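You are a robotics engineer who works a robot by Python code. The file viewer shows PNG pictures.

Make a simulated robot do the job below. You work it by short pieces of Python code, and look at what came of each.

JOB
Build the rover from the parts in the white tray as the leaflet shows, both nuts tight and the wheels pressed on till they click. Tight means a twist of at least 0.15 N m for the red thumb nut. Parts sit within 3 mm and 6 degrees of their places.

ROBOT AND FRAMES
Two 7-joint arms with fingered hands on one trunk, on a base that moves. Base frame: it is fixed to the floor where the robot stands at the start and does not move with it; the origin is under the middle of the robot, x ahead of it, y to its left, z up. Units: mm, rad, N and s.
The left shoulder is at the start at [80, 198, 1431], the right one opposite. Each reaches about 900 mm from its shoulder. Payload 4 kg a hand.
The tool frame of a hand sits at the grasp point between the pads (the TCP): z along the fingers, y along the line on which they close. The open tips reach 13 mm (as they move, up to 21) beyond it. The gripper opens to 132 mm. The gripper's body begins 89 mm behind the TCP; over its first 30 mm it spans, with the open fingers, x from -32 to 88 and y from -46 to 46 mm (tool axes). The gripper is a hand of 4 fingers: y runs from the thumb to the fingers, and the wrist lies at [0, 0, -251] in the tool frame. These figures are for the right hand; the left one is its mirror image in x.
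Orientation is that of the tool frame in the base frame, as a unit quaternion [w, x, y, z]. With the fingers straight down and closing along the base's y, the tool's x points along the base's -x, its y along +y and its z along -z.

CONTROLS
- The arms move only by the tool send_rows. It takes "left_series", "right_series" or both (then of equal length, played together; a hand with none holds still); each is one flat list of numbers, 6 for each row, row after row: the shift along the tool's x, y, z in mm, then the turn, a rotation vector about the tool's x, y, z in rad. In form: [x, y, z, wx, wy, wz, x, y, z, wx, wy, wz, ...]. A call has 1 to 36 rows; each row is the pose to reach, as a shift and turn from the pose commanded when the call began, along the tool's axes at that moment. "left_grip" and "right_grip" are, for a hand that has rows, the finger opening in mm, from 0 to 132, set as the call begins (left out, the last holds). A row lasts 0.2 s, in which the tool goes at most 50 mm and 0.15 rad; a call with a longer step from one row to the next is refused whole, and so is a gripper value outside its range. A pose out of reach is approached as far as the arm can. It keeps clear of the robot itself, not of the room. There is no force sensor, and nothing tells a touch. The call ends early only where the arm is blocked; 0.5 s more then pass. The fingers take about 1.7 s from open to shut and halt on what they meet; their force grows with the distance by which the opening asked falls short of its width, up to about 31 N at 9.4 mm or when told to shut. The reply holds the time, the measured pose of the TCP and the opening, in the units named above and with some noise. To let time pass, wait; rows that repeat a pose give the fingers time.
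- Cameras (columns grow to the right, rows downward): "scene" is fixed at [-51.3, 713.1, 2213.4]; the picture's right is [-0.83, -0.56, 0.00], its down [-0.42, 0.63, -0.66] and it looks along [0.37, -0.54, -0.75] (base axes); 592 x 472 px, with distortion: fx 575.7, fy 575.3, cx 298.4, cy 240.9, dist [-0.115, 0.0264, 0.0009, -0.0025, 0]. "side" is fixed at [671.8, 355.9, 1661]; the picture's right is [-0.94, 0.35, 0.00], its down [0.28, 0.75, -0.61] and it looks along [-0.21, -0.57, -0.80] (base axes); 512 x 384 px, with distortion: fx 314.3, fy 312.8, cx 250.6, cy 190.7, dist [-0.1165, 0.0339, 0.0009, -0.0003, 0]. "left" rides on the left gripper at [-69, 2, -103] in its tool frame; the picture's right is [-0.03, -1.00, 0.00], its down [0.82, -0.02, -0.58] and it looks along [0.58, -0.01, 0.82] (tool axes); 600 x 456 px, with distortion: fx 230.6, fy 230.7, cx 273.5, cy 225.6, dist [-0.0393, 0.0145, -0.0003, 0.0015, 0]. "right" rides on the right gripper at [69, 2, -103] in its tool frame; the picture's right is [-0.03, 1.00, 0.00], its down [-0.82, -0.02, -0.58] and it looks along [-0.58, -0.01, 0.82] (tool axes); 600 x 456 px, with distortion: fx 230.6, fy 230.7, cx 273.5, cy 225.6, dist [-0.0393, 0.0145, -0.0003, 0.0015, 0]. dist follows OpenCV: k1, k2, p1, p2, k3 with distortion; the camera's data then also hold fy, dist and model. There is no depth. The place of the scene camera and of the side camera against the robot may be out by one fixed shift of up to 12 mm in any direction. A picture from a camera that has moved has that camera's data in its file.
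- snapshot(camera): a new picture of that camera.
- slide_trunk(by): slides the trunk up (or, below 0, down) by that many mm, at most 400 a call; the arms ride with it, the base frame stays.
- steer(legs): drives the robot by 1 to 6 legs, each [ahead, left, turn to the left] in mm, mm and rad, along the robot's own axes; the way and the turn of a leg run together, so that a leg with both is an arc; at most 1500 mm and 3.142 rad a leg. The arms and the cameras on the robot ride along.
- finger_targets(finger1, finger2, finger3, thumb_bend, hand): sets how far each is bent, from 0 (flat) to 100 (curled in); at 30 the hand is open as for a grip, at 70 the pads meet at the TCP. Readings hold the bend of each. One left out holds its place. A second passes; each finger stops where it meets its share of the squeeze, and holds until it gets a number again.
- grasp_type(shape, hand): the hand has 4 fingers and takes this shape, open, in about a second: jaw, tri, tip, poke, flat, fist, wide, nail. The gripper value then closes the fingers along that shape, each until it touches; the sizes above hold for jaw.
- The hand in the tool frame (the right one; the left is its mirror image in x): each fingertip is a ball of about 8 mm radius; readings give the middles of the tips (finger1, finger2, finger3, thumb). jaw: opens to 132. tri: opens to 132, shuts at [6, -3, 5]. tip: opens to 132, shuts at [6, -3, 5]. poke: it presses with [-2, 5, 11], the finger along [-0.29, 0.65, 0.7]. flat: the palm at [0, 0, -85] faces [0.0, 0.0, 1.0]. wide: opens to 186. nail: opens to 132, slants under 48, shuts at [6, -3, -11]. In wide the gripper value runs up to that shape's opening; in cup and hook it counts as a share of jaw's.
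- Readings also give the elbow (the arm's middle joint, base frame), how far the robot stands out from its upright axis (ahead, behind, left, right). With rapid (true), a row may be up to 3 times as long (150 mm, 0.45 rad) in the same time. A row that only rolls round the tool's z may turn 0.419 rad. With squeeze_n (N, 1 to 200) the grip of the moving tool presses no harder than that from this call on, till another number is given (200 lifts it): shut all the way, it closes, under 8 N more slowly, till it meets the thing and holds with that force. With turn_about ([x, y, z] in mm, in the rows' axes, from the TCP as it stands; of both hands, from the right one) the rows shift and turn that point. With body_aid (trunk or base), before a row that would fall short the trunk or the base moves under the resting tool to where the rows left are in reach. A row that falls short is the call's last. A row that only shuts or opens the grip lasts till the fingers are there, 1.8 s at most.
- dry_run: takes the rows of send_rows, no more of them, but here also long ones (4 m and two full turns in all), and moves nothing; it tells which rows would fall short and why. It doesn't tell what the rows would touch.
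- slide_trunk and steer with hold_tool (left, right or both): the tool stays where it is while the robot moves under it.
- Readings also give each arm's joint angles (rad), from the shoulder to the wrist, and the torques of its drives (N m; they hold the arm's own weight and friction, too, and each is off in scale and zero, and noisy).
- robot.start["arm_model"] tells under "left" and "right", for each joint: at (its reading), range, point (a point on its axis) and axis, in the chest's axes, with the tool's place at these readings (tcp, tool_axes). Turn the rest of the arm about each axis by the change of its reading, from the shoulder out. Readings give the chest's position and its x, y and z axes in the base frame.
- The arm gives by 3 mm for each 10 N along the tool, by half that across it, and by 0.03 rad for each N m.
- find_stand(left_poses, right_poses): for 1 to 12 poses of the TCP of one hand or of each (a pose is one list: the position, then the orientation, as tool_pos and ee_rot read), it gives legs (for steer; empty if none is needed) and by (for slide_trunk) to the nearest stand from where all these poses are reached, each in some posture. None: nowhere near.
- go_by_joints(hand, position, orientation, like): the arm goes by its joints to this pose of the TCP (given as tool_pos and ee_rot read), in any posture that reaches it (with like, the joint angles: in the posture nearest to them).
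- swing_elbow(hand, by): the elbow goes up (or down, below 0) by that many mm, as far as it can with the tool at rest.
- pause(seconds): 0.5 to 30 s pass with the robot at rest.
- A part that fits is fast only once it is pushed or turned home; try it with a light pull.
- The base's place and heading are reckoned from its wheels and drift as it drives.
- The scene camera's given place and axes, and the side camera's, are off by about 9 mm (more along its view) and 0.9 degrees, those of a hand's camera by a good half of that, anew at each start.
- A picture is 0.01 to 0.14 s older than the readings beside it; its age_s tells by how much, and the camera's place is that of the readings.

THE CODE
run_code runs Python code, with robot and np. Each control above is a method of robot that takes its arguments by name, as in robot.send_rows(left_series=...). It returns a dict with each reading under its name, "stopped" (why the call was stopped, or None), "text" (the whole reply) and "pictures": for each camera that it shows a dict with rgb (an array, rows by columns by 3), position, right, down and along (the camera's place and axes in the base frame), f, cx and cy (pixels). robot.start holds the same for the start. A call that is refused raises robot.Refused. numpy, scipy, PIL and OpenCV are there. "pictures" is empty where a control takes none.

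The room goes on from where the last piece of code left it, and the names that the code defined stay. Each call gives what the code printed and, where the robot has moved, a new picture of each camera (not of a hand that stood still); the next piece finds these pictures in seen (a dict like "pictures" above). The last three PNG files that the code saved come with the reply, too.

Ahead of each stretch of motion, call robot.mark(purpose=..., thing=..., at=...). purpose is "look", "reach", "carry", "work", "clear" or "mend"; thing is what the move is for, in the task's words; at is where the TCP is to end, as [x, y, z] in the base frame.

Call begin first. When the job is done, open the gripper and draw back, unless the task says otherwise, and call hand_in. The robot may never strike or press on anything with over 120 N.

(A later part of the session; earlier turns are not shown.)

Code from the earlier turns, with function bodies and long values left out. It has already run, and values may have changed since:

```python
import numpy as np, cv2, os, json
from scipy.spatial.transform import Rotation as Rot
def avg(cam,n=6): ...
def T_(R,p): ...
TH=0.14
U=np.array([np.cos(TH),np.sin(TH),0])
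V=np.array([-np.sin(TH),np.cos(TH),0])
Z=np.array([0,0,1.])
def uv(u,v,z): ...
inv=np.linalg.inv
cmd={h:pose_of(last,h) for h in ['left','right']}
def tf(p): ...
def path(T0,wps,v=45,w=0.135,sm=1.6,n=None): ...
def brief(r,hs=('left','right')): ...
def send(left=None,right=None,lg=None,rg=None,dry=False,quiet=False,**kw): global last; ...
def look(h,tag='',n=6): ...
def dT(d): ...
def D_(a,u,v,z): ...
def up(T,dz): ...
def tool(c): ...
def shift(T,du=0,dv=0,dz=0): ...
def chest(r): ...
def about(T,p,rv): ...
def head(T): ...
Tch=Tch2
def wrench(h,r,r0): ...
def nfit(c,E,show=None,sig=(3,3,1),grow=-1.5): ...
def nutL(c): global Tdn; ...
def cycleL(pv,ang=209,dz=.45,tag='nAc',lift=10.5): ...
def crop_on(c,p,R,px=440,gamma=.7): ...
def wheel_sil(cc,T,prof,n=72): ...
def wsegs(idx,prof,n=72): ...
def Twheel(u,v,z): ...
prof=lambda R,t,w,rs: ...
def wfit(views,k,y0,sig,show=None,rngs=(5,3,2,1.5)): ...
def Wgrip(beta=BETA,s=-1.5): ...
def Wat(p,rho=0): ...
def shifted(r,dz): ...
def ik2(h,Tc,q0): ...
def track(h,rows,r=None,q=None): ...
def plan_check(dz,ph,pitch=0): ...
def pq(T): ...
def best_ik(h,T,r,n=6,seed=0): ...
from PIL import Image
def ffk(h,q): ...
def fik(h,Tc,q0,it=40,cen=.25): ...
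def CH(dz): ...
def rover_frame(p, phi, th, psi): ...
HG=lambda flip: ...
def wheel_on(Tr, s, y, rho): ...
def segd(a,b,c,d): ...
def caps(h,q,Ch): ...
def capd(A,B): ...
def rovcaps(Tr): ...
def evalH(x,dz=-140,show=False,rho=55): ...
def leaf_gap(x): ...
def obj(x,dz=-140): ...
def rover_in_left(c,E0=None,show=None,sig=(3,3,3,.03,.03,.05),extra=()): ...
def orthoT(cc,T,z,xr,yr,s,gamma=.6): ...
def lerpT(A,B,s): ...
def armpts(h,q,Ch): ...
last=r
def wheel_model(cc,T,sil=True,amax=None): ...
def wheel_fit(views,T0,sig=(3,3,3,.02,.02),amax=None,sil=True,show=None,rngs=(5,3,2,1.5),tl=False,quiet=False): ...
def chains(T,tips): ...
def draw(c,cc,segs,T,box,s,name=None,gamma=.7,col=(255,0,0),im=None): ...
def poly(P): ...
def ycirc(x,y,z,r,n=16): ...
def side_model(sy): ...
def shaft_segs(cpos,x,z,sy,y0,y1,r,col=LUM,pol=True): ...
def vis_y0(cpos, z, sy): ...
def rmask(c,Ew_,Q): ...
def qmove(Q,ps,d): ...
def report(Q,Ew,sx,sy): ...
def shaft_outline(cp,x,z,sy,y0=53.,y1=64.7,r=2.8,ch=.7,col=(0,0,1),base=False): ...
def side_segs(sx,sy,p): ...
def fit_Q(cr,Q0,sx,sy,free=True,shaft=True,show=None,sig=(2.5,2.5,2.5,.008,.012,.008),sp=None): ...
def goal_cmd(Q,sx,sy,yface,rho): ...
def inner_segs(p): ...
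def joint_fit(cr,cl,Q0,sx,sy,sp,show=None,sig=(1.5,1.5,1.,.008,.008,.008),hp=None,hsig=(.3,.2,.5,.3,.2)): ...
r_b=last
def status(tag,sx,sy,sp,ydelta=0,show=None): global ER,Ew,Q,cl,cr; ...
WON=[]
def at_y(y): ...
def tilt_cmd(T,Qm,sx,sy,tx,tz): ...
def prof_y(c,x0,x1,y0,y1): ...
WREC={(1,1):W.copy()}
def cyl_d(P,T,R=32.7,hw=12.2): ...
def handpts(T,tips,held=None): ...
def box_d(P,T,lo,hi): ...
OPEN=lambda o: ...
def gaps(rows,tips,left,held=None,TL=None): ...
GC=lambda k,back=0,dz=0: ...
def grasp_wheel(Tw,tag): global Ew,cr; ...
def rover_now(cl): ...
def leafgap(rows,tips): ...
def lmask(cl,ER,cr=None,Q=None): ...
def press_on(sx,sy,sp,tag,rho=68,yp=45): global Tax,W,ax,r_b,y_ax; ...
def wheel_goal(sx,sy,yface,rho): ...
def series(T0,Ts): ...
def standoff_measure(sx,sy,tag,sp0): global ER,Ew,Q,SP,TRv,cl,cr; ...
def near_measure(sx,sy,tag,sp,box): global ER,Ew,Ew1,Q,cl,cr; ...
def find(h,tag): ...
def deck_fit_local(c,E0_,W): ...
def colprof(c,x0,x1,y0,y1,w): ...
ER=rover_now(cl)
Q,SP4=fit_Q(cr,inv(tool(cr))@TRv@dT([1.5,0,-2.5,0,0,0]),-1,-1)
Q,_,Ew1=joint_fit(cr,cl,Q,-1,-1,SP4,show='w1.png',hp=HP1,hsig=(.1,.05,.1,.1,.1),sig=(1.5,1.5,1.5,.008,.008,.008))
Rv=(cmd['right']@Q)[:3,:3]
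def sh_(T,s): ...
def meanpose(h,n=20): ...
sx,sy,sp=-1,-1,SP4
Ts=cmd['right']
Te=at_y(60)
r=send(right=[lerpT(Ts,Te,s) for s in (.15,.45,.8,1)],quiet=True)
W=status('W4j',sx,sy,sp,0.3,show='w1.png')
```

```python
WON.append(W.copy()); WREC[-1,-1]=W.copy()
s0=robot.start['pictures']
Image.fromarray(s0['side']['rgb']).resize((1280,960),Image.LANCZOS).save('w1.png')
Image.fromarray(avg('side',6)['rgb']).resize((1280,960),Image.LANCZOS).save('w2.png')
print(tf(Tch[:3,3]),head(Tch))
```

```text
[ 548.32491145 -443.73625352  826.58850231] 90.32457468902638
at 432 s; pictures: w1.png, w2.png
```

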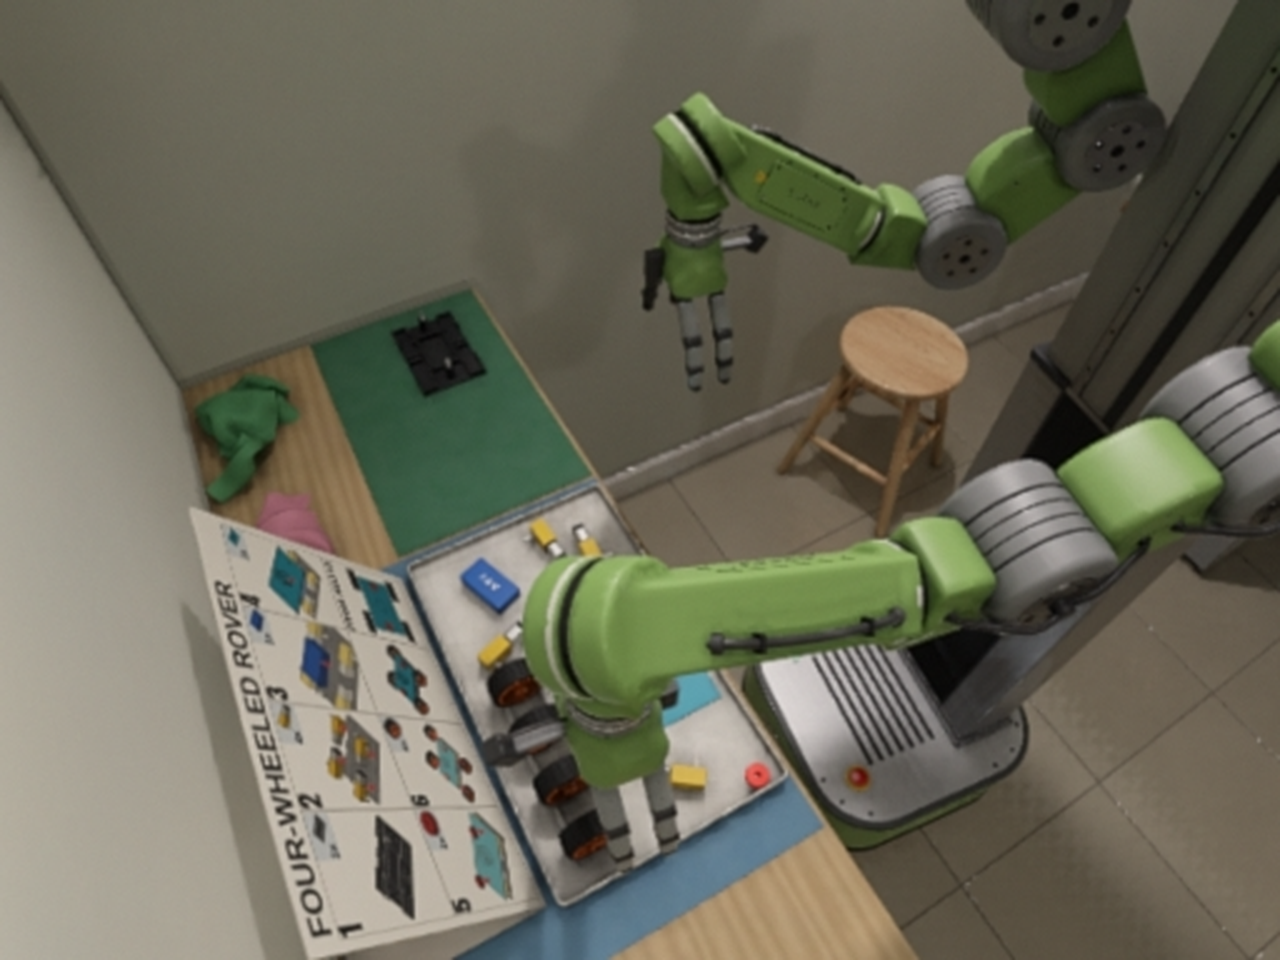

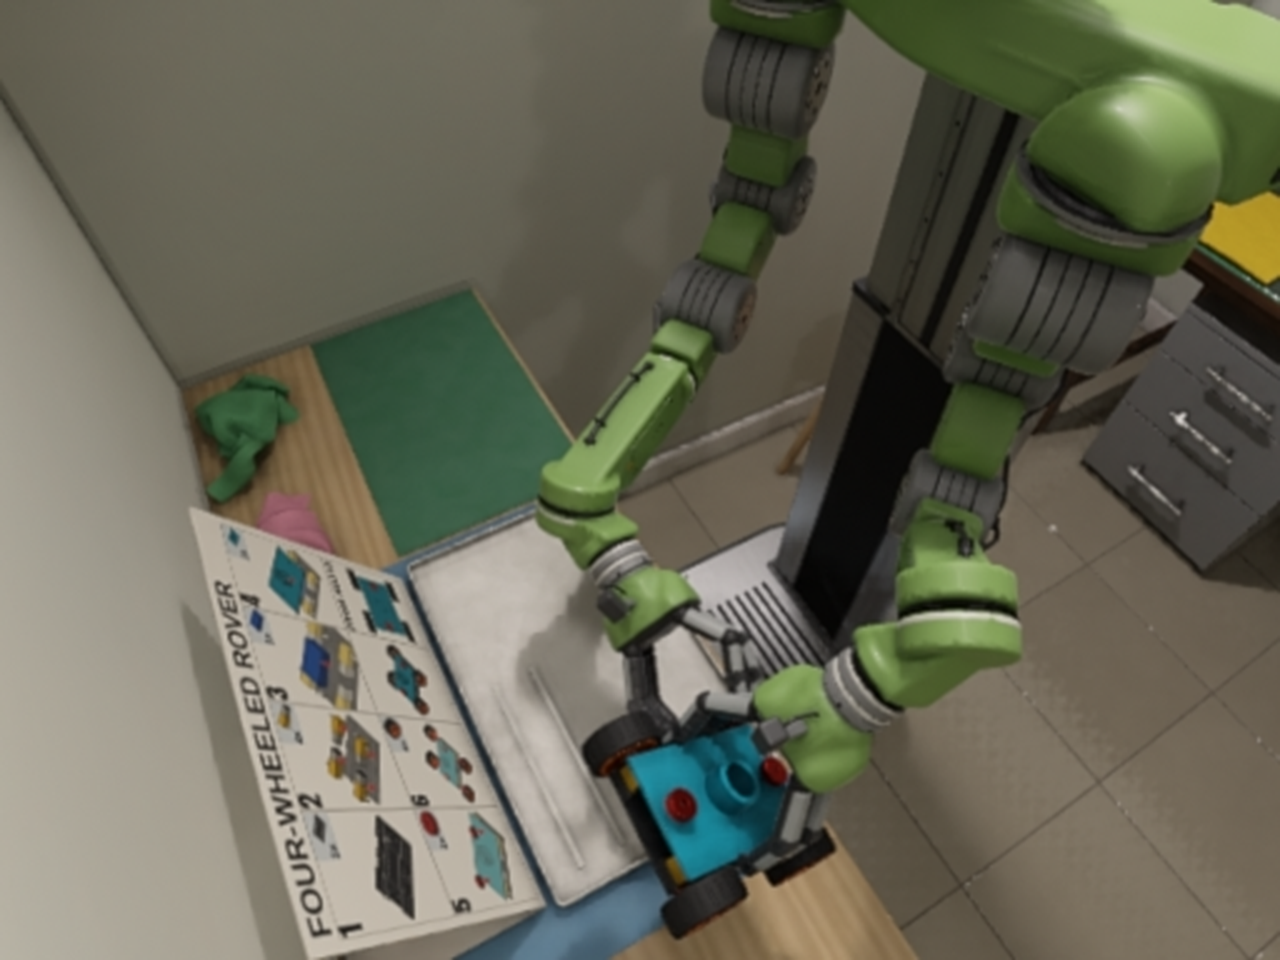

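```python
Chn=chest(last); Ci=inv(Chn)
TRf=T_(Rot.from_euler('z',TH+np.radians(272)).as_matrix(),uv(580,-448,872.3))
Lf=TRf@inv(ER); print(tf(Lf[:3,3]),head(Lf))
ql,e,m,_=fik('left',Ci@Lf,np.array([-.86,.6,.3,.8,.5,-1.7,1.3])); print(ql.round(2),round(e,1),round(m,2))
qr0=np.array(last['right_joint angles'])
for p,tilt,a in [((520,-640,960),0,90),((520,-620,960),25,90),((480,-620,960),30,70),((470,-640,940),20,60),((520,-650,950),15,60),((450,-620,960),35,50)]:
    T=about(D_(a,*p),uv(*p),np.cross(-Z,np.cos(np.radians(a))*U+np.sin(np.radians(a))*V)*np.radians(tilt))
    q,e,m,_=fik('right',Ci@T,np.array([.56,-.18,1.13,.76,.73,-2.1,.17])); cr_=caps('right',q,Chn)
    print(p,tilt,a,q.round(2),round(e,1),round(m,2),'gap',round(capd(cr_,caps('left',ql,Chn)+rovcaps(TRf))),'vmin',round(min(min(tf(a_)[1],tf(b_)[1])-r_ for a_,b_,r_ in cr_)),'zmin',round(min(min(a_[2],b_[2])-r_ for a_,b_,r_ in cr_)))
```

```text
[ 579.88810365 -448.04775587  859.9860136 ] 91.99138743090253
[-0.82  0.7   0.34  0.65  0.73 -2.    1.52] 0.0 0.61
(520, -640, 960) 0 90 [ 0.63 -0.29  1.5   0.83  1.22 -2.78  0.58] 0.0 0.09 gap 60 vmin -690 zmin 1031
(520, -620, 960) 25 90 [ 0.78 -0.05  1.62  0.19  1.65 -2.86  0.64] 5.4 0.0 gap 90 vmin -776 zmin 1028
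(480, -620, 960) 30 70 [ 0.94 -0.34  1.65  0.42  1.83 -2.86  0.93] 43.6 0.0 gap 103 vmin -789 zmin 991
(470, -640, 940) 20 60 [ 0.93 -0.42  1.55  0.81  1.63 -2.83  1.02] 0.0 0.03 gap 111 vmin -764 zmin 1012
(520, -650, 950) 15 60 [ 0.8  -0.22  1.46  0.72  1.46 -2.73  1.01] 0.0 0.13 gap 89 vmin -756 zmin 1026
(450, -620, 960) 35 50 [ 1.1  -0.59  1.65  0.82  1.95 -2.86  1.17] 6.5 0.0 gap 94 vmin -780 zmin 1017
at 432 s; pictures: none, as the robot has not moved
```

```python
def fwd(p,phi,th,rho=0):
    T=Wat(uv(*p),rho)@dT([0,0,0,0,0,0]); T=about(T,T[:3,3],-U*np.radians(th)); return about(T,T[:3,3],-Z*np.radians(phi))
for p,phi,th,rho in [((620,-660,960),80,40,20),((600,-660,970),85,35,20),((600,-640,1000),75,30,25),((580,-670,960),90,45,20),((560,-660,960),80,45,20)]:
    T=fwd(p,phi,th,rho); q,e,m,_=fik('right',Ci@T,np.array([.6,-.4,1.0,1.2,1.,-1.6,1.]),80); cr_=caps('right',q,Chn)+[(T[:3,3],T[:3,3]-T[:3,2]*100,55)]
    print(p,phi,th,q.round(2),round(e,1),round(m,2),'gap',round(capd(cr_,caps('left',ql,Chn)+rovcaps(TRf))),'vmin',round(min(min(tf(a_)[1],tf(b_)[1])-r_ for a_,b_,r_ in cr_)),'zmin',round(min(min(a_[2],b_[2])-r_ for a_,b_,r_ in cr_)),armpts('right',q,Chn))
T0=at_y(55.5); back=at_y(55.5+60); Rp=fwd((600,-660,970),80,40,20)
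Rm=fwd((570,-330,975),30,25,25)
rowsR=path(T0,[(back,18),(Rm,45),(Rp,45)],w=.13,sm=2)
L0=cmd['left']; Lh=up(Lf,45); Lm=lerpT(L0,Lh,.6); Lm[2,3]=965
rowsL=[L0]*4+path(L0,[(Lm,34),(Lh,30),(up(Lf,6),12)],w=.12,sm=2.2)
N=len(rowsL); print(N,len(rowsR)); rowsR+= [rowsR[-1]]*(N-len(rowsR))
QL=track('left',rowsL); QR=track('right',rowsR)
print([round(capd(caps('left',a,Chn)+rovcaps(T@ER),caps('right',b,Chn)+[(S[:3,3],S[:3,3]-S[:3,2]*100,55)])) for a,b,T,S in zip(QL,QR,rowsL,rowsR)])
print('wheel lowest',[round(min((T@ER@W_)[2,3] for W_ in WON)-33) for T in rowsL])
print('v',[round(tf(T[:3,3])[1]) for T in rowsL])
print('right vmin',[round(min(min(tf(a_)[1],tf(b_)[1])-r_ for a_,b_,r_ in caps('right',b,Chn))) for b in QR])
d=send(left=rowsL,right=rowsR,dry=True)
```

```text
(620, -660, 960) 80 40 [ 0.89 -0.31  1.05  1.25  1.29 -1.79  1.55] 0.0 0.61 gap 79 vmin -743 zmin 905 [[156.0, -358.0, 1133.0], [244.0, -466.0, 1033.0], [310.0, -546.0, 1039.0], [430.0, -693.0, 1122.0], [483.0, -684.0, 1077.0]]
(600, -660, 970) 85 35 [ 0.94 -0.4   0.98  1.43  1.31 -1.72  1.55] 0.0 0.68 gap 76 vmin -728 zmin 915 [[150.0, -345.0, 1138.0], [222.0, -443.0, 1017.0], [284.0, -527.0, 1026.0], [395.0, -678.0, 1114.0], [452.0, -673.0, 1074.0]]
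(600, -640, 1000) 75 30 [ 0.98 -0.38  1.03  1.36  1.55 -1.86  1.58] 0.0 0.62 gap 57 vmin -746 zmin 945 [[155.0, -346.0, 1137.0], [228.0, -455.0, 1026.0], [286.0, -541.0, 1036.0], [390.0, -696.0, 1126.0], [448.0, -681.0, 1091.0]]
(580, -670, 960) 90 45 [ 0.91 -0.41  1.04  1.44  1.18 -1.85  1.74] 0.0 0.62 gap 85 vmin -725 zmin 905 [[147.0, -345.0, 1139.0], [226.0, -445.0, 1024.0], [290.0, -526.0, 1039.0], [402.0, -670.0, 1138.0], [452.0, -670.0, 1088.0]]
(560, -660, 960) 80 45 [ 0.98 -0.41  1.08  1.38  1.38 -2.01  1.64] 0.0 0.58 gap 77 vmin -741 zmin 905 [[152.0, -342.0, 1139.0], [225.0, -452.0, 1030.0], [283.0, -538.0, 1043.0], [385.0, -691.0, 1138.0], [434.0, -682.0, 1088.0]]
28 21
left n 28 err 0.0  min [-0.82, -0.63, 0.42, 0.52, 0.72, -2.36, 1.52] max [0.62, 0.68, 1.21, 1.9, 1.18, -1.99, 2.0]
right n 28 err 0.0  min [-0.56, -0.65, 0.93, 0.77, 1.36, -2.09, 1.08] max [0.93, -0.26, 1.1, 1.59, 1.81, -1.29, 1.63]
[-71, -59, -41, -21, 3, 26, 35, 43, 49, 49, 50, 54, 59, 67, 76, 89, 105, 122, 140, 147, 136, 112, 89, 78, 78, 77, 76, 76]
wheel lowest [935, 935, 935, 935, 934, 934, 930, 925, 922, 918, 915, 912, 910, 908, 906, 902, 898, 893, 888, 883, 879, 875, 870, 862, 851, 839, 831, 828]
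v [139, 139, 139, 139, 131, 109, 75, 42, 8, -26, -59, -93, -127, -160, -194, -225, -255, -284, -313, -342, -371, -400, -427, -444, -448, -448, -448, -448]
right vmin [-496, -497, -498, -499, -500, -497, -490, -480, -473, -498, -532, -564, -594, -619, -643, -665, -686, -706, -725, -738, -743, -743, -743, -743, -743, -743, -743, -743]
every row is in reach
left fingertips at the last pose, as now bent (base frame): [[690.0, -372.0, 861.0], [683.0, -337.0, 858.0], [588.0, -354.0, 859.0], [589.0, -391.0, 862.0]]
right fingertips at the last pose, as now bent (base frame): [[705.0, -604.0, 972.0], [680.0, -599.0, 946.0], [675.0, -537.0, 963.0], [700.0, -542.0, 988.0]]
at 432 s; pictures: scene, side
```

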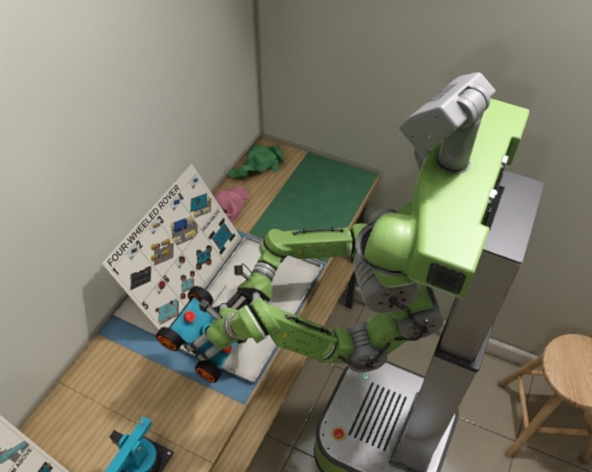

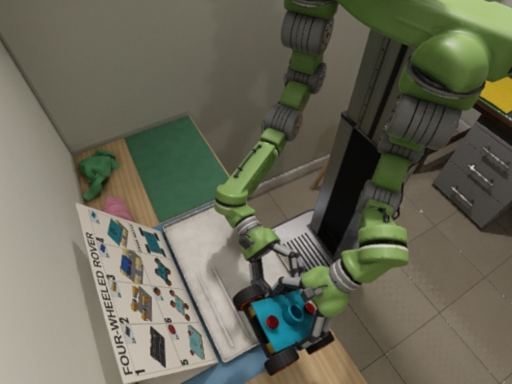

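```python
rowsL=[L0]*6+path(L0,[(Lm,36),(Lh,32),(up(Lf,6),12)],w=.12,sm=2.2); rowsR=path(T0,[(back,18),(Rm,45),(Rp,45)],w=.13,sm=2)
robot.mark(purpose='clear',thing='fourth wheel',at=back[:3,3].round(1).tolist())
r=send(right=[T0,T0,T0],rg=68,quiet=True); print(r['right_opening'],r['time'])
robot.mark(purpose='carry',thing='rover',at=Lf[:3,3].round(1).tolist())
r=send(left=rowsL,right=rowsR); l_air=r
cl=look('left','S0'); ER=rover_now(cl); TRv=tool(cl)@ER; print(tf(TRv[:3,3]),TRv[:3,2].round(3),head(TRv),r['chest position'])
print([round((TRv@W_)[2,3]-32.67,1) for W_ in WON])
Image.fromarray(cl['rgb']).resize((1200,912),Image.LANCZOS).save('w1.png')
```

```text
68.3 433.5
!!! time: 436.5
left_tool_pos: [553.3, 158.7, 1001.9]
left_ee_rot: [0.323, 0.024, 0.946, 0.002]
left_opening: 81.6
left_shape: jaw
left_bend: [45.0, 45.0, 47.0, 45.0]
left_fingertips: [[-18.3, 50.1, 5.0], [16.6, 49.3, 5.0], [17.9, -46.9, 5.2], [-19.3, -52.9, 4.7]]
left_joint angles: [0.436, -0.653, 1.096, 1.876, 1.107, -2.159, 1.859]
left_joint torques: [0.66, 7.0, 12.26, 8.69, 0.64, 1.52, -0.09]
left_elbow: [190.2, 24.9, 1016.8]
right_tool_pos: [564.9, -100.5, 973.5]
right_ee_rot: [-0.485, 0.726, 0.372, 0.316]
right_opening: 68.3
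right_shape: tri
right_bend: [49.0, 50.0, 49.0, 49.0]
right_fingertips: [[18.2, 42.6, 5.4], [-18.3, 42.1, 4.9], [-18.2, -41.9, 4.9], [19.6, -41.9, 5.5]]
right_joint angles: [0.035, -0.838, 1.36, 1.192, 1.724, -1.705, 1.244]
right_joint torques: [-0.37, 4.42, 9.97, 6.15, 1.02, 0.48, -0.02]
right_elbow: [235.7, -369.9, 1051.3]
left joints allow a turn about the tool's z of: [5.236, -0.524]
right joints allow a turn about the tool's z of: [1.92, -4.538]
trunk travel left (down, up): [-700.0, 140.0]
robot x, y, heading: [135.6, -186.3, 0.145]
stands out: [501.0, 275.0, 366.0, 275.0]
chest position: [138.5, -182.1, 1289.6]
chest axes: [[0.99, 0.1408, -0.0018], [-0.1408, 0.99, -0.0015], [0.0015, 0.0018, 1.0]]
stopped in row 11 (right hand): the arm was blocked (arm near the robot's body); the commanded pose is now the measured one
left uvz [ 570.    79.9 1001.9] meas-cmd [ -9.9 528.  135.9] [-0.446 -0.428  1.312] open 81.6 q [0.44, -0.65, 1.1, 1.88, 1.11, -2.16, 1.86] tau [0.66, 7.0, 12.26, 8.69, 0.64, 1.52, -0.09]
right uvz [ 545.3 -178.3  973.5] meas-cmd [-54.7 481.7   3.5] [ 0.372 -0.17   1.052] open 68.3 q [0.04, -0.84, 1.36, 1.19, 1.72, -1.7, 1.24] tau [-0.37, 4.42, 9.97, 6.15, 1.02, 0.48, -0.02]
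t 436.5 stopped stopped in row 11 (right hand): the arm was blocked (arm near the robot's body); the commanded pose is now the measured one [] trunk [-700.0, 140.0]
edge n 290 med|r| px 0.28 x [0.015, 0.33, -0.077, -0.005, -0.007, -0.001] sd [0.023, 0.04, 0.05, 0.001, 0.001, 0.0]
[ 563.52395363   81.39314697 1012.21725402] [-0.549  0.     0.836] 348.8069404484761 [138.5, -182.1, 1289.6]
[np.float64(1000.6), np.float64(932.6), np.float64(997.2), np.float64(929.5)]
at 436 s; pictures: scene, right, left, side, w1.png
```

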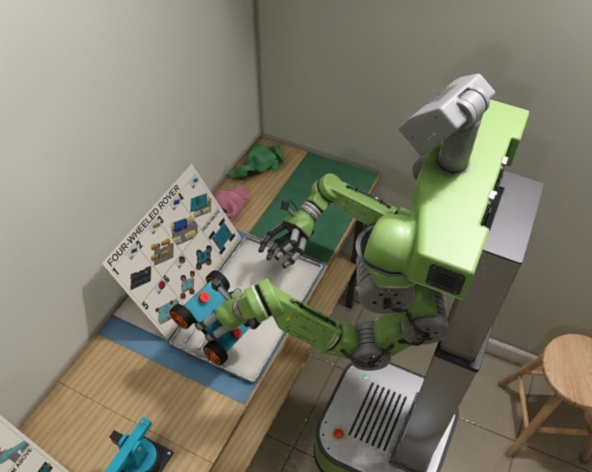

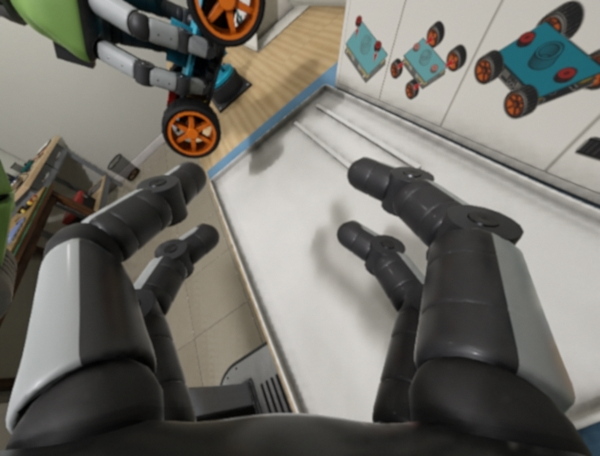

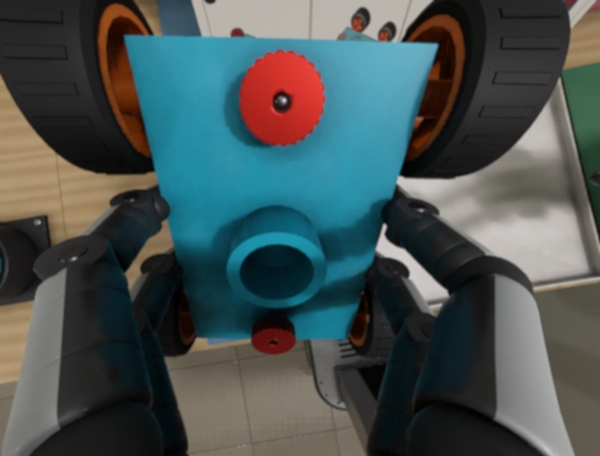

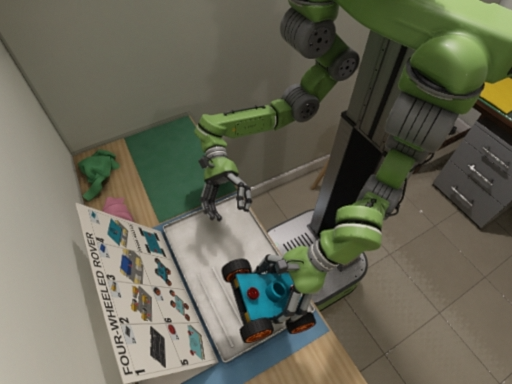

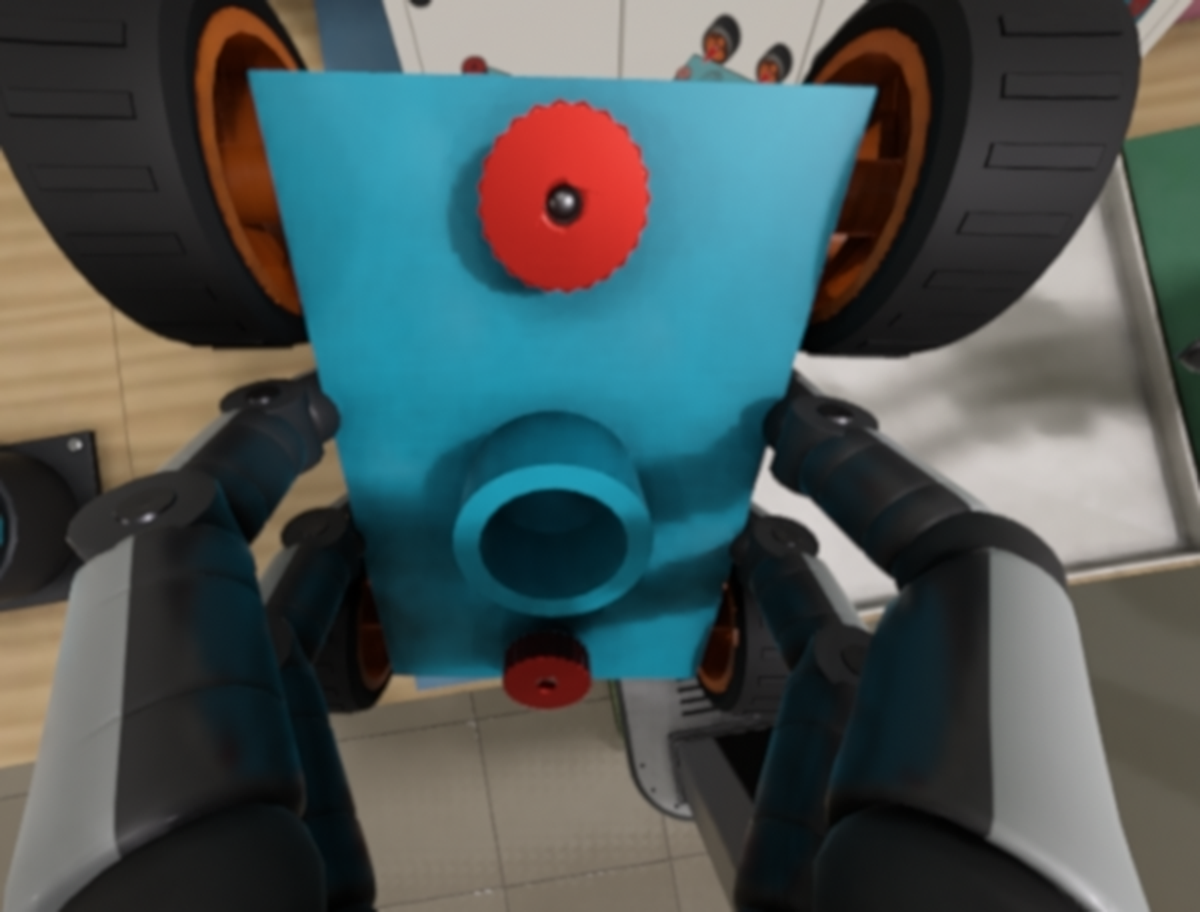

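```python
cr=look('right','S0')
cmd['right']=tool(cr).copy(); cmd['left']=tool(cl).copy()
Chn=chest(last); Ci=inv(Chn)
def trk(h,rows):
    q=np.array(last[h+'_joint angles']); out=[]; es=[]
    for T in rows: q,e,m,_=fik(h,Ci@T,q,cen=0); out.append(q); es.append(e)
    out=np.array(out); print(h,len(rows),'err',round(max(es),1),'min',out.min(0).round(2).tolist(),'max',out.max(0).round(2).tolist()); return out
R0=cmd['right']; L0=cmd['left']; print(tf(R0[:3,3]),tf(R0[:3,2]),tf(R0[:3,0]))
TRf=T_(Rot.from_euler('z',TH+np.radians(272)).as_matrix(),uv(580,-448,872.3)); Lf=TRf@inv(ER)
for p,phi,th,rho in [((680,-650,945),75,55,20),((690,-660,950),80,50,20),((670,-650,940),70,60,20)]:
    Rp=fwd(p,phi,th,rho); Rm=lerpT(R0,Rp,.3); Rm[:3,3]=uv(660,-300,965)
    rowsR=path(R0,[(Rm,36),(Rp,42)],w=.12,sm=2); QR=trk('right',rowsR); print(QR[:,1].round(2).tolist()); print(QR[:,0].round(2).tolist())
    cr_=caps('right',QR[-1],Chn)+[(Rp[:3,3],Rp[:3,3]-Rp[:3,2]*100,55)]
    print('gap',round(capd(cr_,caps('left',ql,Chn)+rovcaps(TRf))),'vmin',min(round(min(min(tf(a_)[1],tf(b_)[1])-r_ for a_,b_,r_ in caps('right',b,Chn))) for b in QR),'leaf',min(leafgap(rowsR,OPEN(68))),'z',min(round((handpts(T,OPEN(68))[0][:,2]-handpts(T,OPEN(68))[1]).min()) for T in rowsR))
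```

```text
[ 546.01256    -177.76523426  973.99080376] [ 0.2293232   0.91555909 -0.33039737] [0.55136221 0.15754286 0.81925574]
right 16 err 0.0 min [0.05, -0.82, 1.27, 0.7, 1.06, -1.87, 1.26] max [0.69, -0.09, 1.41, 1.17, 1.72, -1.72, 1.6]
[-0.82, -0.78, -0.72, -0.65, -0.58, -0.52, -0.5, -0.49, -0.47, -0.43, -0.38, -0.32, -0.25, -0.17, -0.11, -0.09]
[0.05, 0.09, 0.14, 0.18, 0.22, 0.26, 0.32, 0.38, 0.44, 0.5, 0.55, 0.59, 0.63, 0.66, 0.68, 0.69]
gap 80 vmin -737 leaf 81 z 915
right 16 err 0.0 min [0.05, -0.82, 1.27, 0.73, 1.04, -1.78, 1.26] max [0.71, -0.13, 1.4, 1.17, 1.72, -1.68, 1.59]
[-0.82, -0.78, -0.73, -0.67, -0.6, -0.55, -0.54, -0.53, -0.5, -0.47, -0.42, -0.36, -0.29, -0.21, -0.15, -0.13]
[0.05, 0.09, 0.14, 0.19, 0.22, 0.27, 0.33, 0.4, 0.46, 0.51, 0.56, 0.61, 0.65, 0.68, 0.7, 0.71]
gap 94 vmin -738 leaf 79 z 918
right 16 err 0.0 min [0.05, -0.81, 1.25, 0.65, 1.07, -1.98, 1.26] max [0.69, -0.02, 1.42, 1.17, 1.72, -1.72, 1.59]
[-0.81, -0.77, -0.71, -0.63, -0.55, -0.49, -0.46, -0.45, -0.42, -0.38, -0.33, -0.27, -0.19, -0.11, -0.05, -0.02]
[0.05, 0.09, 0.14, 0.18, 0.22, 0.26, 0.31, 0.38, 0.44, 0.49, 0.54, 0.58, 0.62, 0.66, 0.68, 0.69]
gap 75 vmin -743 leaf 83 z 912
at 436 s; pictures: none, as the robot has not moved
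```

```python
Rp=fwd((675,-650,942),72,58,20); Rm=lerpT(R0,Rp,.25); Rm[:3,3]=uv(668,-265,962)
rowsR=path(R0,[(Rm,30),(Rp,38)],w=.12,sm=2); QR=trk('right',rowsR); print(QR[:,1].round(2).tolist()); print(QR[:,0].round(2).tolist())
Lh=up(Lf,45); Lm=lerpT(L0,Lh,.55); Lm[:3,3]=uv(590,-200,960)
rowsL=[L0]*2+path(L0,[(Lm,30),(Lh,30),(up(Lf,6),12)],w=.12,sm=2.2); QL=trk('left',rowsL); print(QL[:,1].round(2).tolist()); print(QL[:,0].round(2).tolist())
N=len(rowsL); rowsR+= [rowsR[-1]]*(N-len(rowsR)); QR=trk('right',rowsR)
print([round(capd(caps('left',a,Chn)+rovcaps(T@ER),caps('right',b,Chn)+[(S[:3,3],S[:3,3]-S[:3,2]*100,55)])) for a,b,T,S in zip(QL,QR,rowsL,rowsR)])
print('wheel lowest',[round(min((T@ER@W_)[2,3] for W_ in WON)-33) for T in rowsL],'leaf',min(leafgap(rowsR,OPEN(68))))
d=send(left=rowsL,right=rowsR,dry=True)
```

```text
right 18 err 0.0 min [0.05, -0.81, 1.26, 0.66, 1.07, -1.92, 1.26] max [0.69, -0.04, 1.41, 1.17, 1.72, -1.71, 1.59]
[-0.81, -0.76, -0.69, -0.62, -0.54, -0.47, -0.45, -0.45, -0.45, -0.43, -0.41, -0.37, -0.32, -0.26, -0.2, -0.13, -0.07, -0.04]
[0.05, 0.07, 0.1, 0.13, 0.15, 0.17, 0.22, 0.28, 0.34, 0.4, 0.45, 0.5, 0.55, 0.59, 0.63, 0.66, 0.68, 0.69]
left 26 err 0.0 min [-0.83, -0.65, 0.39, 0.61, 0.73, -2.39, 1.54] max [0.43, 0.69, 1.15, 1.87, 1.1, -2.02, 1.98]
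[-0.64, -0.64, -0.65, -0.65, -0.64, -0.63, -0.61, -0.58, -0.54, -0.5, -0.44, -0.37, -0.3, -0.22, -0.14, -0.05, 0.05, 0.16, 0.28, 0.42, 0.56, 0.65, 0.68, 0.68, 0.69, 0.69]
[0.43, 0.43, 0.41, 0.34, 0.24, 0.14, 0.05, -0.05, -0.14, -0.22, -0.29, -0.36, -0.43, -0.49, -0.55, -0.6, -0.65, -0.69, -0.74, -0.77, -0.81, -0.82, -0.83, -0.83, -0.83, -0.83]
right 26 err 0.0 min [0.05, -0.81, 1.26, 0.66, 1.07, -1.92, 1.26] max [0.69, -0.04, 1.41, 1.17, 1.72, -1.71, 1.59]
[122, 134, 140, 133, 119, 109, 109, 113, 118, 124, 131, 138, 146, 156, 166, 176, 175, 161, 133, 103, 77, 65, 65, 70, 73, 75]
wheel lowest [929, 929, 928, 925, 921, 918, 914, 911, 908, 906, 903, 901, 898, 895, 891, 887, 883, 880, 876, 873, 869, 861, 850, 839, 831, 828] leaf 75
every row is in reach
left fingertips at the last pose, as now bent (base frame): [[689.0, -375.0, 861.0], [682.0, -340.0, 859.0], [588.0, -357.0, 859.0], [588.0, -394.0, 862.0]]
right fingertips at the last pose, as now bent (base frame): [[784.0, -588.0, 939.0], [753.0, -590.0, 921.0], [740.0, -508.0, 936.0], [772.0, -507.0, 954.0]]
at 436 s; pictures: scene, side
```

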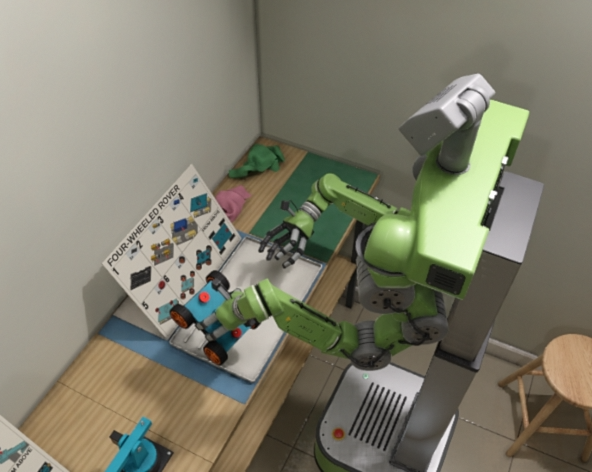

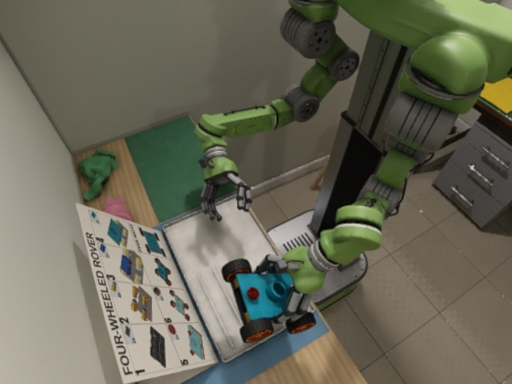

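```python
robot.mark(purpose='carry',thing='rover',at=Lf[:3,3].round(1).tolist())
r=send(left=rowsL,right=rowsR); l_air=r
if r['stopped']:
    cmd['right']=tool(look('right','x')); cmd['left']=tool(look('left','x'))
cl=look('left','S1'); ER=rover_now(cl); TRv=tool(cl)@ER; print(tf(TRv[:3,3]),TRv[:3,2].round(3),head(TRv),r['chest position'])
print([round((TRv@W_)[2,3]-32.67,1) for W_ in WON])
Image.fromarray(cl['rgb']).resize((1200,912),Image.LANCZOS).save('w1.png')
```

```text
left uvz [ 580.2 -451.1  864.3] meas-cmd [ 0.6 -3.1 -1.8] [0.    0.    0.005] open 81.4 q [-0.83, 0.65, 0.48, 0.57, 0.72, -2.01, 1.54] tau [0.39, 22.48, 15.83, 8.79, 0.01, 0.14, -0.13]
right uvz [ 673.8 -648.9  942.3] meas-cmd [-1.2  1.1  0.3] [ 0.003 -0.003 -0.   ] open 68.3 q [0.68, -0.09, 1.32, 0.65, 1.07, -1.88, 1.59] tau [-0.49, 12.51, 12.09, 6.46, 0.47, 0.44, -0.03]
t 443.0 stopped None [] trunk [-700.0, 140.0]
edge n 328 med|r| px 0.2 x [-0.001, 0.112, 0.078, -0.003, -0.008, 0.002] sd [0.018, 0.04, 0.042, 0.001, 0.001, 0.0]
[ 580.30760865 -451.57004783  877.067747  ] [0.002 0.008 1.   ] 272.40672410756656 [139.4, -186.3, 1287.9]
[np.float64(827.2), np.float64(826.4), np.float64(827.9), np.float64(827.3)]
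at 443 s; pictures: scene, right, left, side, w1.png
```

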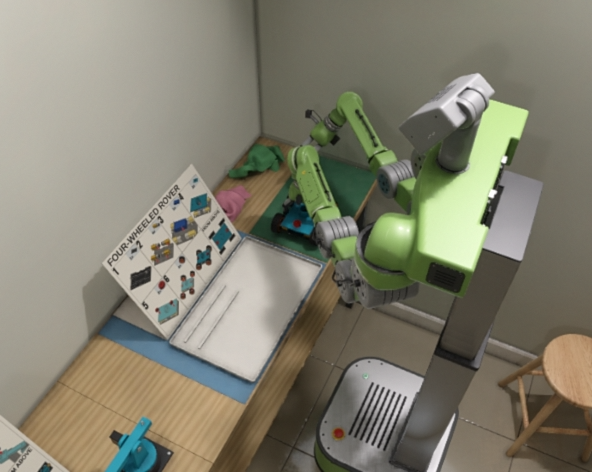

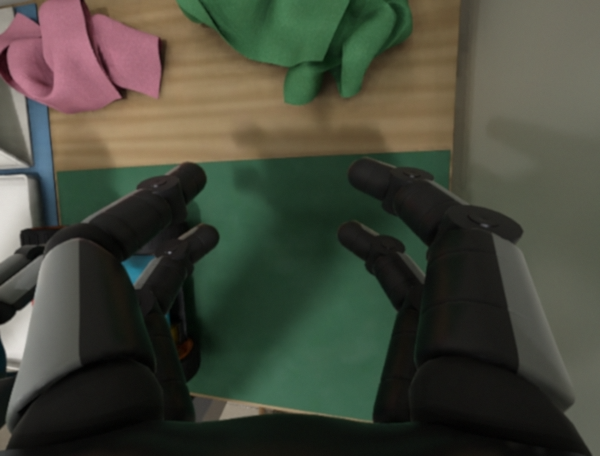

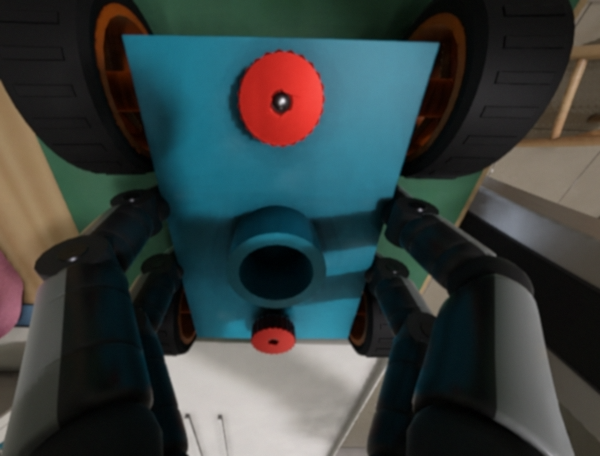

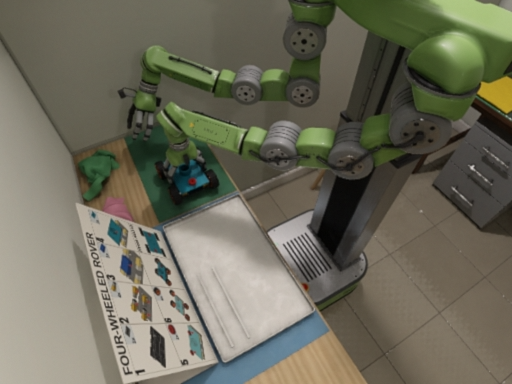

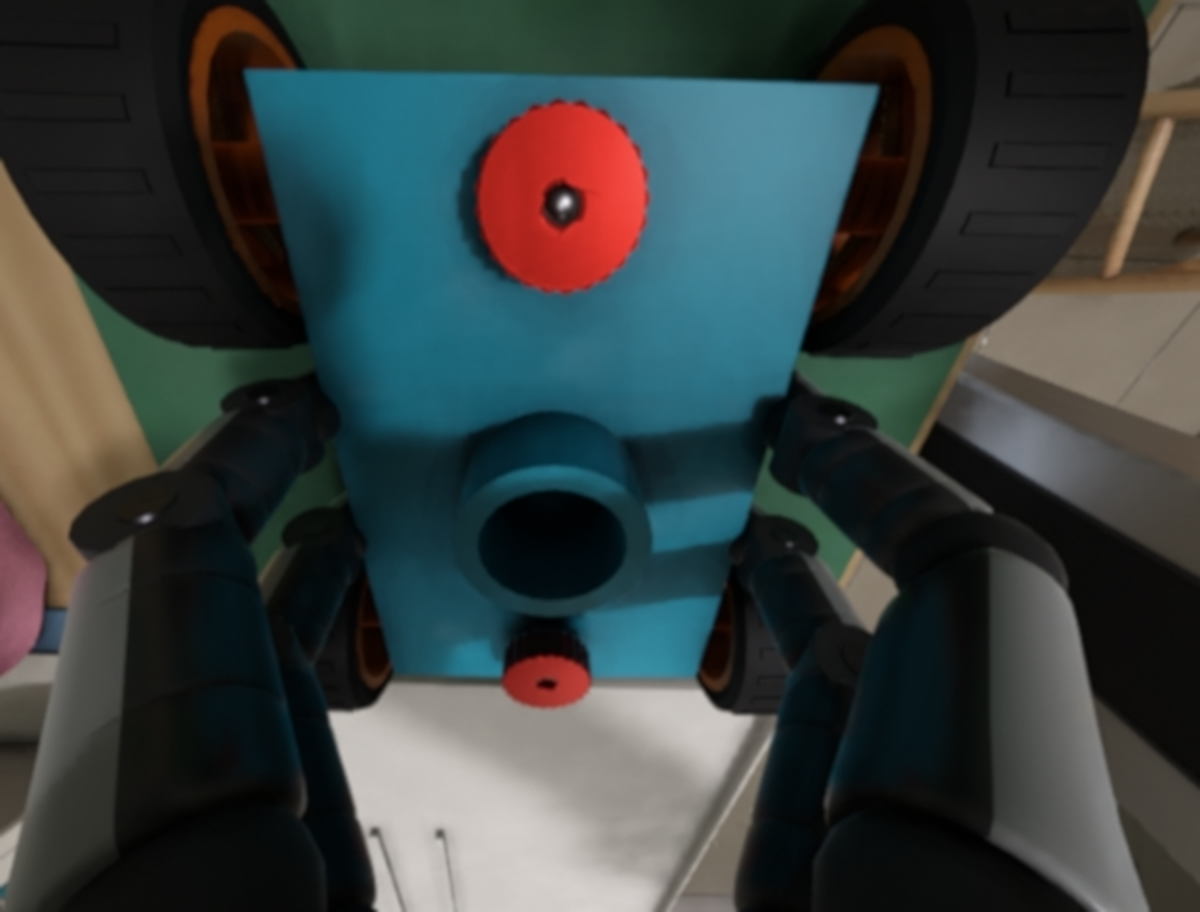

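```python
T0=cmd['left']
r=send(left=[up(T0,-d) for d in (1.5,3.5,5.3,6.5)]); wrench('left',r,l_air)
cl=look('left','S2'); ER=rover_now(cl); TRv=tool(cl)@ER; print(tf(TRv[:3,3]),TRv[:3,2].round(3),head(TRv),r['chest position'])
print([round((TRv@W_)[2,3]-32.67,1) for W_ in WON])
```

```text
left uvz [ 579.4 -450.7  860.2] meas-cmd [-0.2 -2.7  0.6] [0.003 0.    0.004] open 81.7 q [-0.83, 0.66, 0.46, 0.56, 0.71, -2.0, 1.53] tau [-0.35, 20.21, 13.91, 7.4, 0.08, -0.1, -0.15]
t 444.3 stopped None [] trunk [-700.0, 140.0]
F(u,v,z) [1.3 0.3 3.1] F tool [-0.   1.3 -3.1] M tool [ 0.03 -0.25 -0.02] dtau [-0.74, -2.27, -1.92, -1.39, 0.07, -0.24, -0.02]
edge n 333 med|r| px 0.2 x [0.062, 0.04, -0.084, 0.003, 0.011, -0.002] sd [0.018, 0.036, 0.044, 0.001, 0.001, 0.0]
[ 580.43889036 -451.51979958  872.51950015] [ 0.002 -0.006  1.   ] 272.259844969326 [139.3, -186.4, 1287.9]
[np.float64(822.0), np.float64(822.8), np.float64(822.3), np.float64(823.4)]
at 444 s; pictures: scene, left, side
```

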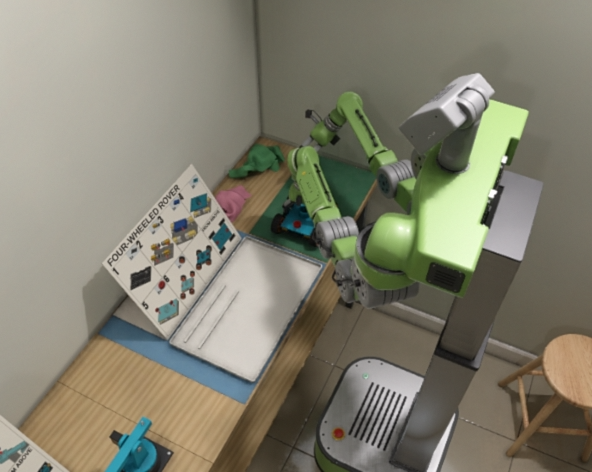

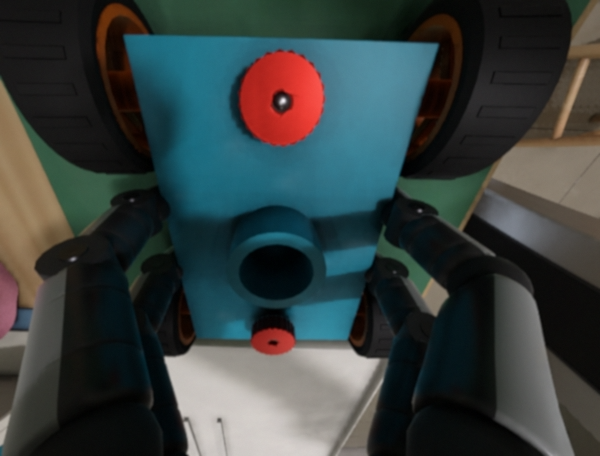

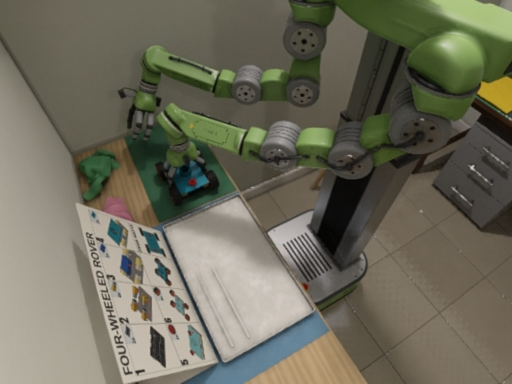

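```python
T0=cmd['left']; Tend=shift(T0,-12,10,115)
robot.mark(purpose='clear',thing='rover',at=Tend[:3,3].round(1).tolist())
r=send(left=[T0]*4,lg=116,quiet=True); print(r['left_opening'],r['left_fingertips'],r['time'])
cl=look('left','S3'); E3=rover_now(cl); TR3=tool(cl)@E3; print(tf(TR3[:3,3]),TR3[:3,2].round(3),head(TR3))
if r['left_opening']>110:
    rows=path(T0,[(up(T0,45),12),(Tend,22)]); trk('left',rows)
    r=send(left=rows)
    cl=look('left','S4')
    Image.fromarray(cl['rgb']).resize((1200,912),Image.LANCZOS).save('w1.png')
```

```text
114.8 [[-17.9, 66.1, 5.4], [17.7, 66.0, 4.8], [18.3, -65.4, 6.5], [-18.7, -67.8, 5.0]] 446.4
edge n 383 med|r| px 0.21 x [0.576, 0.373, 1.433, -0.001, 0.005, 0.0] sd [0.019, 0.035, 0.039, 0.001, 0.001, 0.0]
[ 580.99494631 -451.96325083  872.3348837 ] [ 0.002 -0.009  1.   ] 272.25503458805446
left 9 err 0.0 min [-0.83, 0.59, 0.44, 0.52, 0.71, -2.37, 1.52] max [-0.83, 0.68, 0.8, 0.55, 0.95, -1.98, 1.77]
left uvz [ 567.8 -440.   973.3] meas-cmd [ 0.1 -2.1 -1.3] [ 0.003 -0.003  0.004] open 114.8 q [-0.83, 0.56, 0.86, 0.5, 0.94, -2.37, 1.78] tau [-0.18, 18.66, 12.78, 6.62, 0.02, 0.0, -0.06]
t 448.6 stopped None [] trunk [-700.0, 140.0]
at 449 s; pictures: scene, left, side, w1.png
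```

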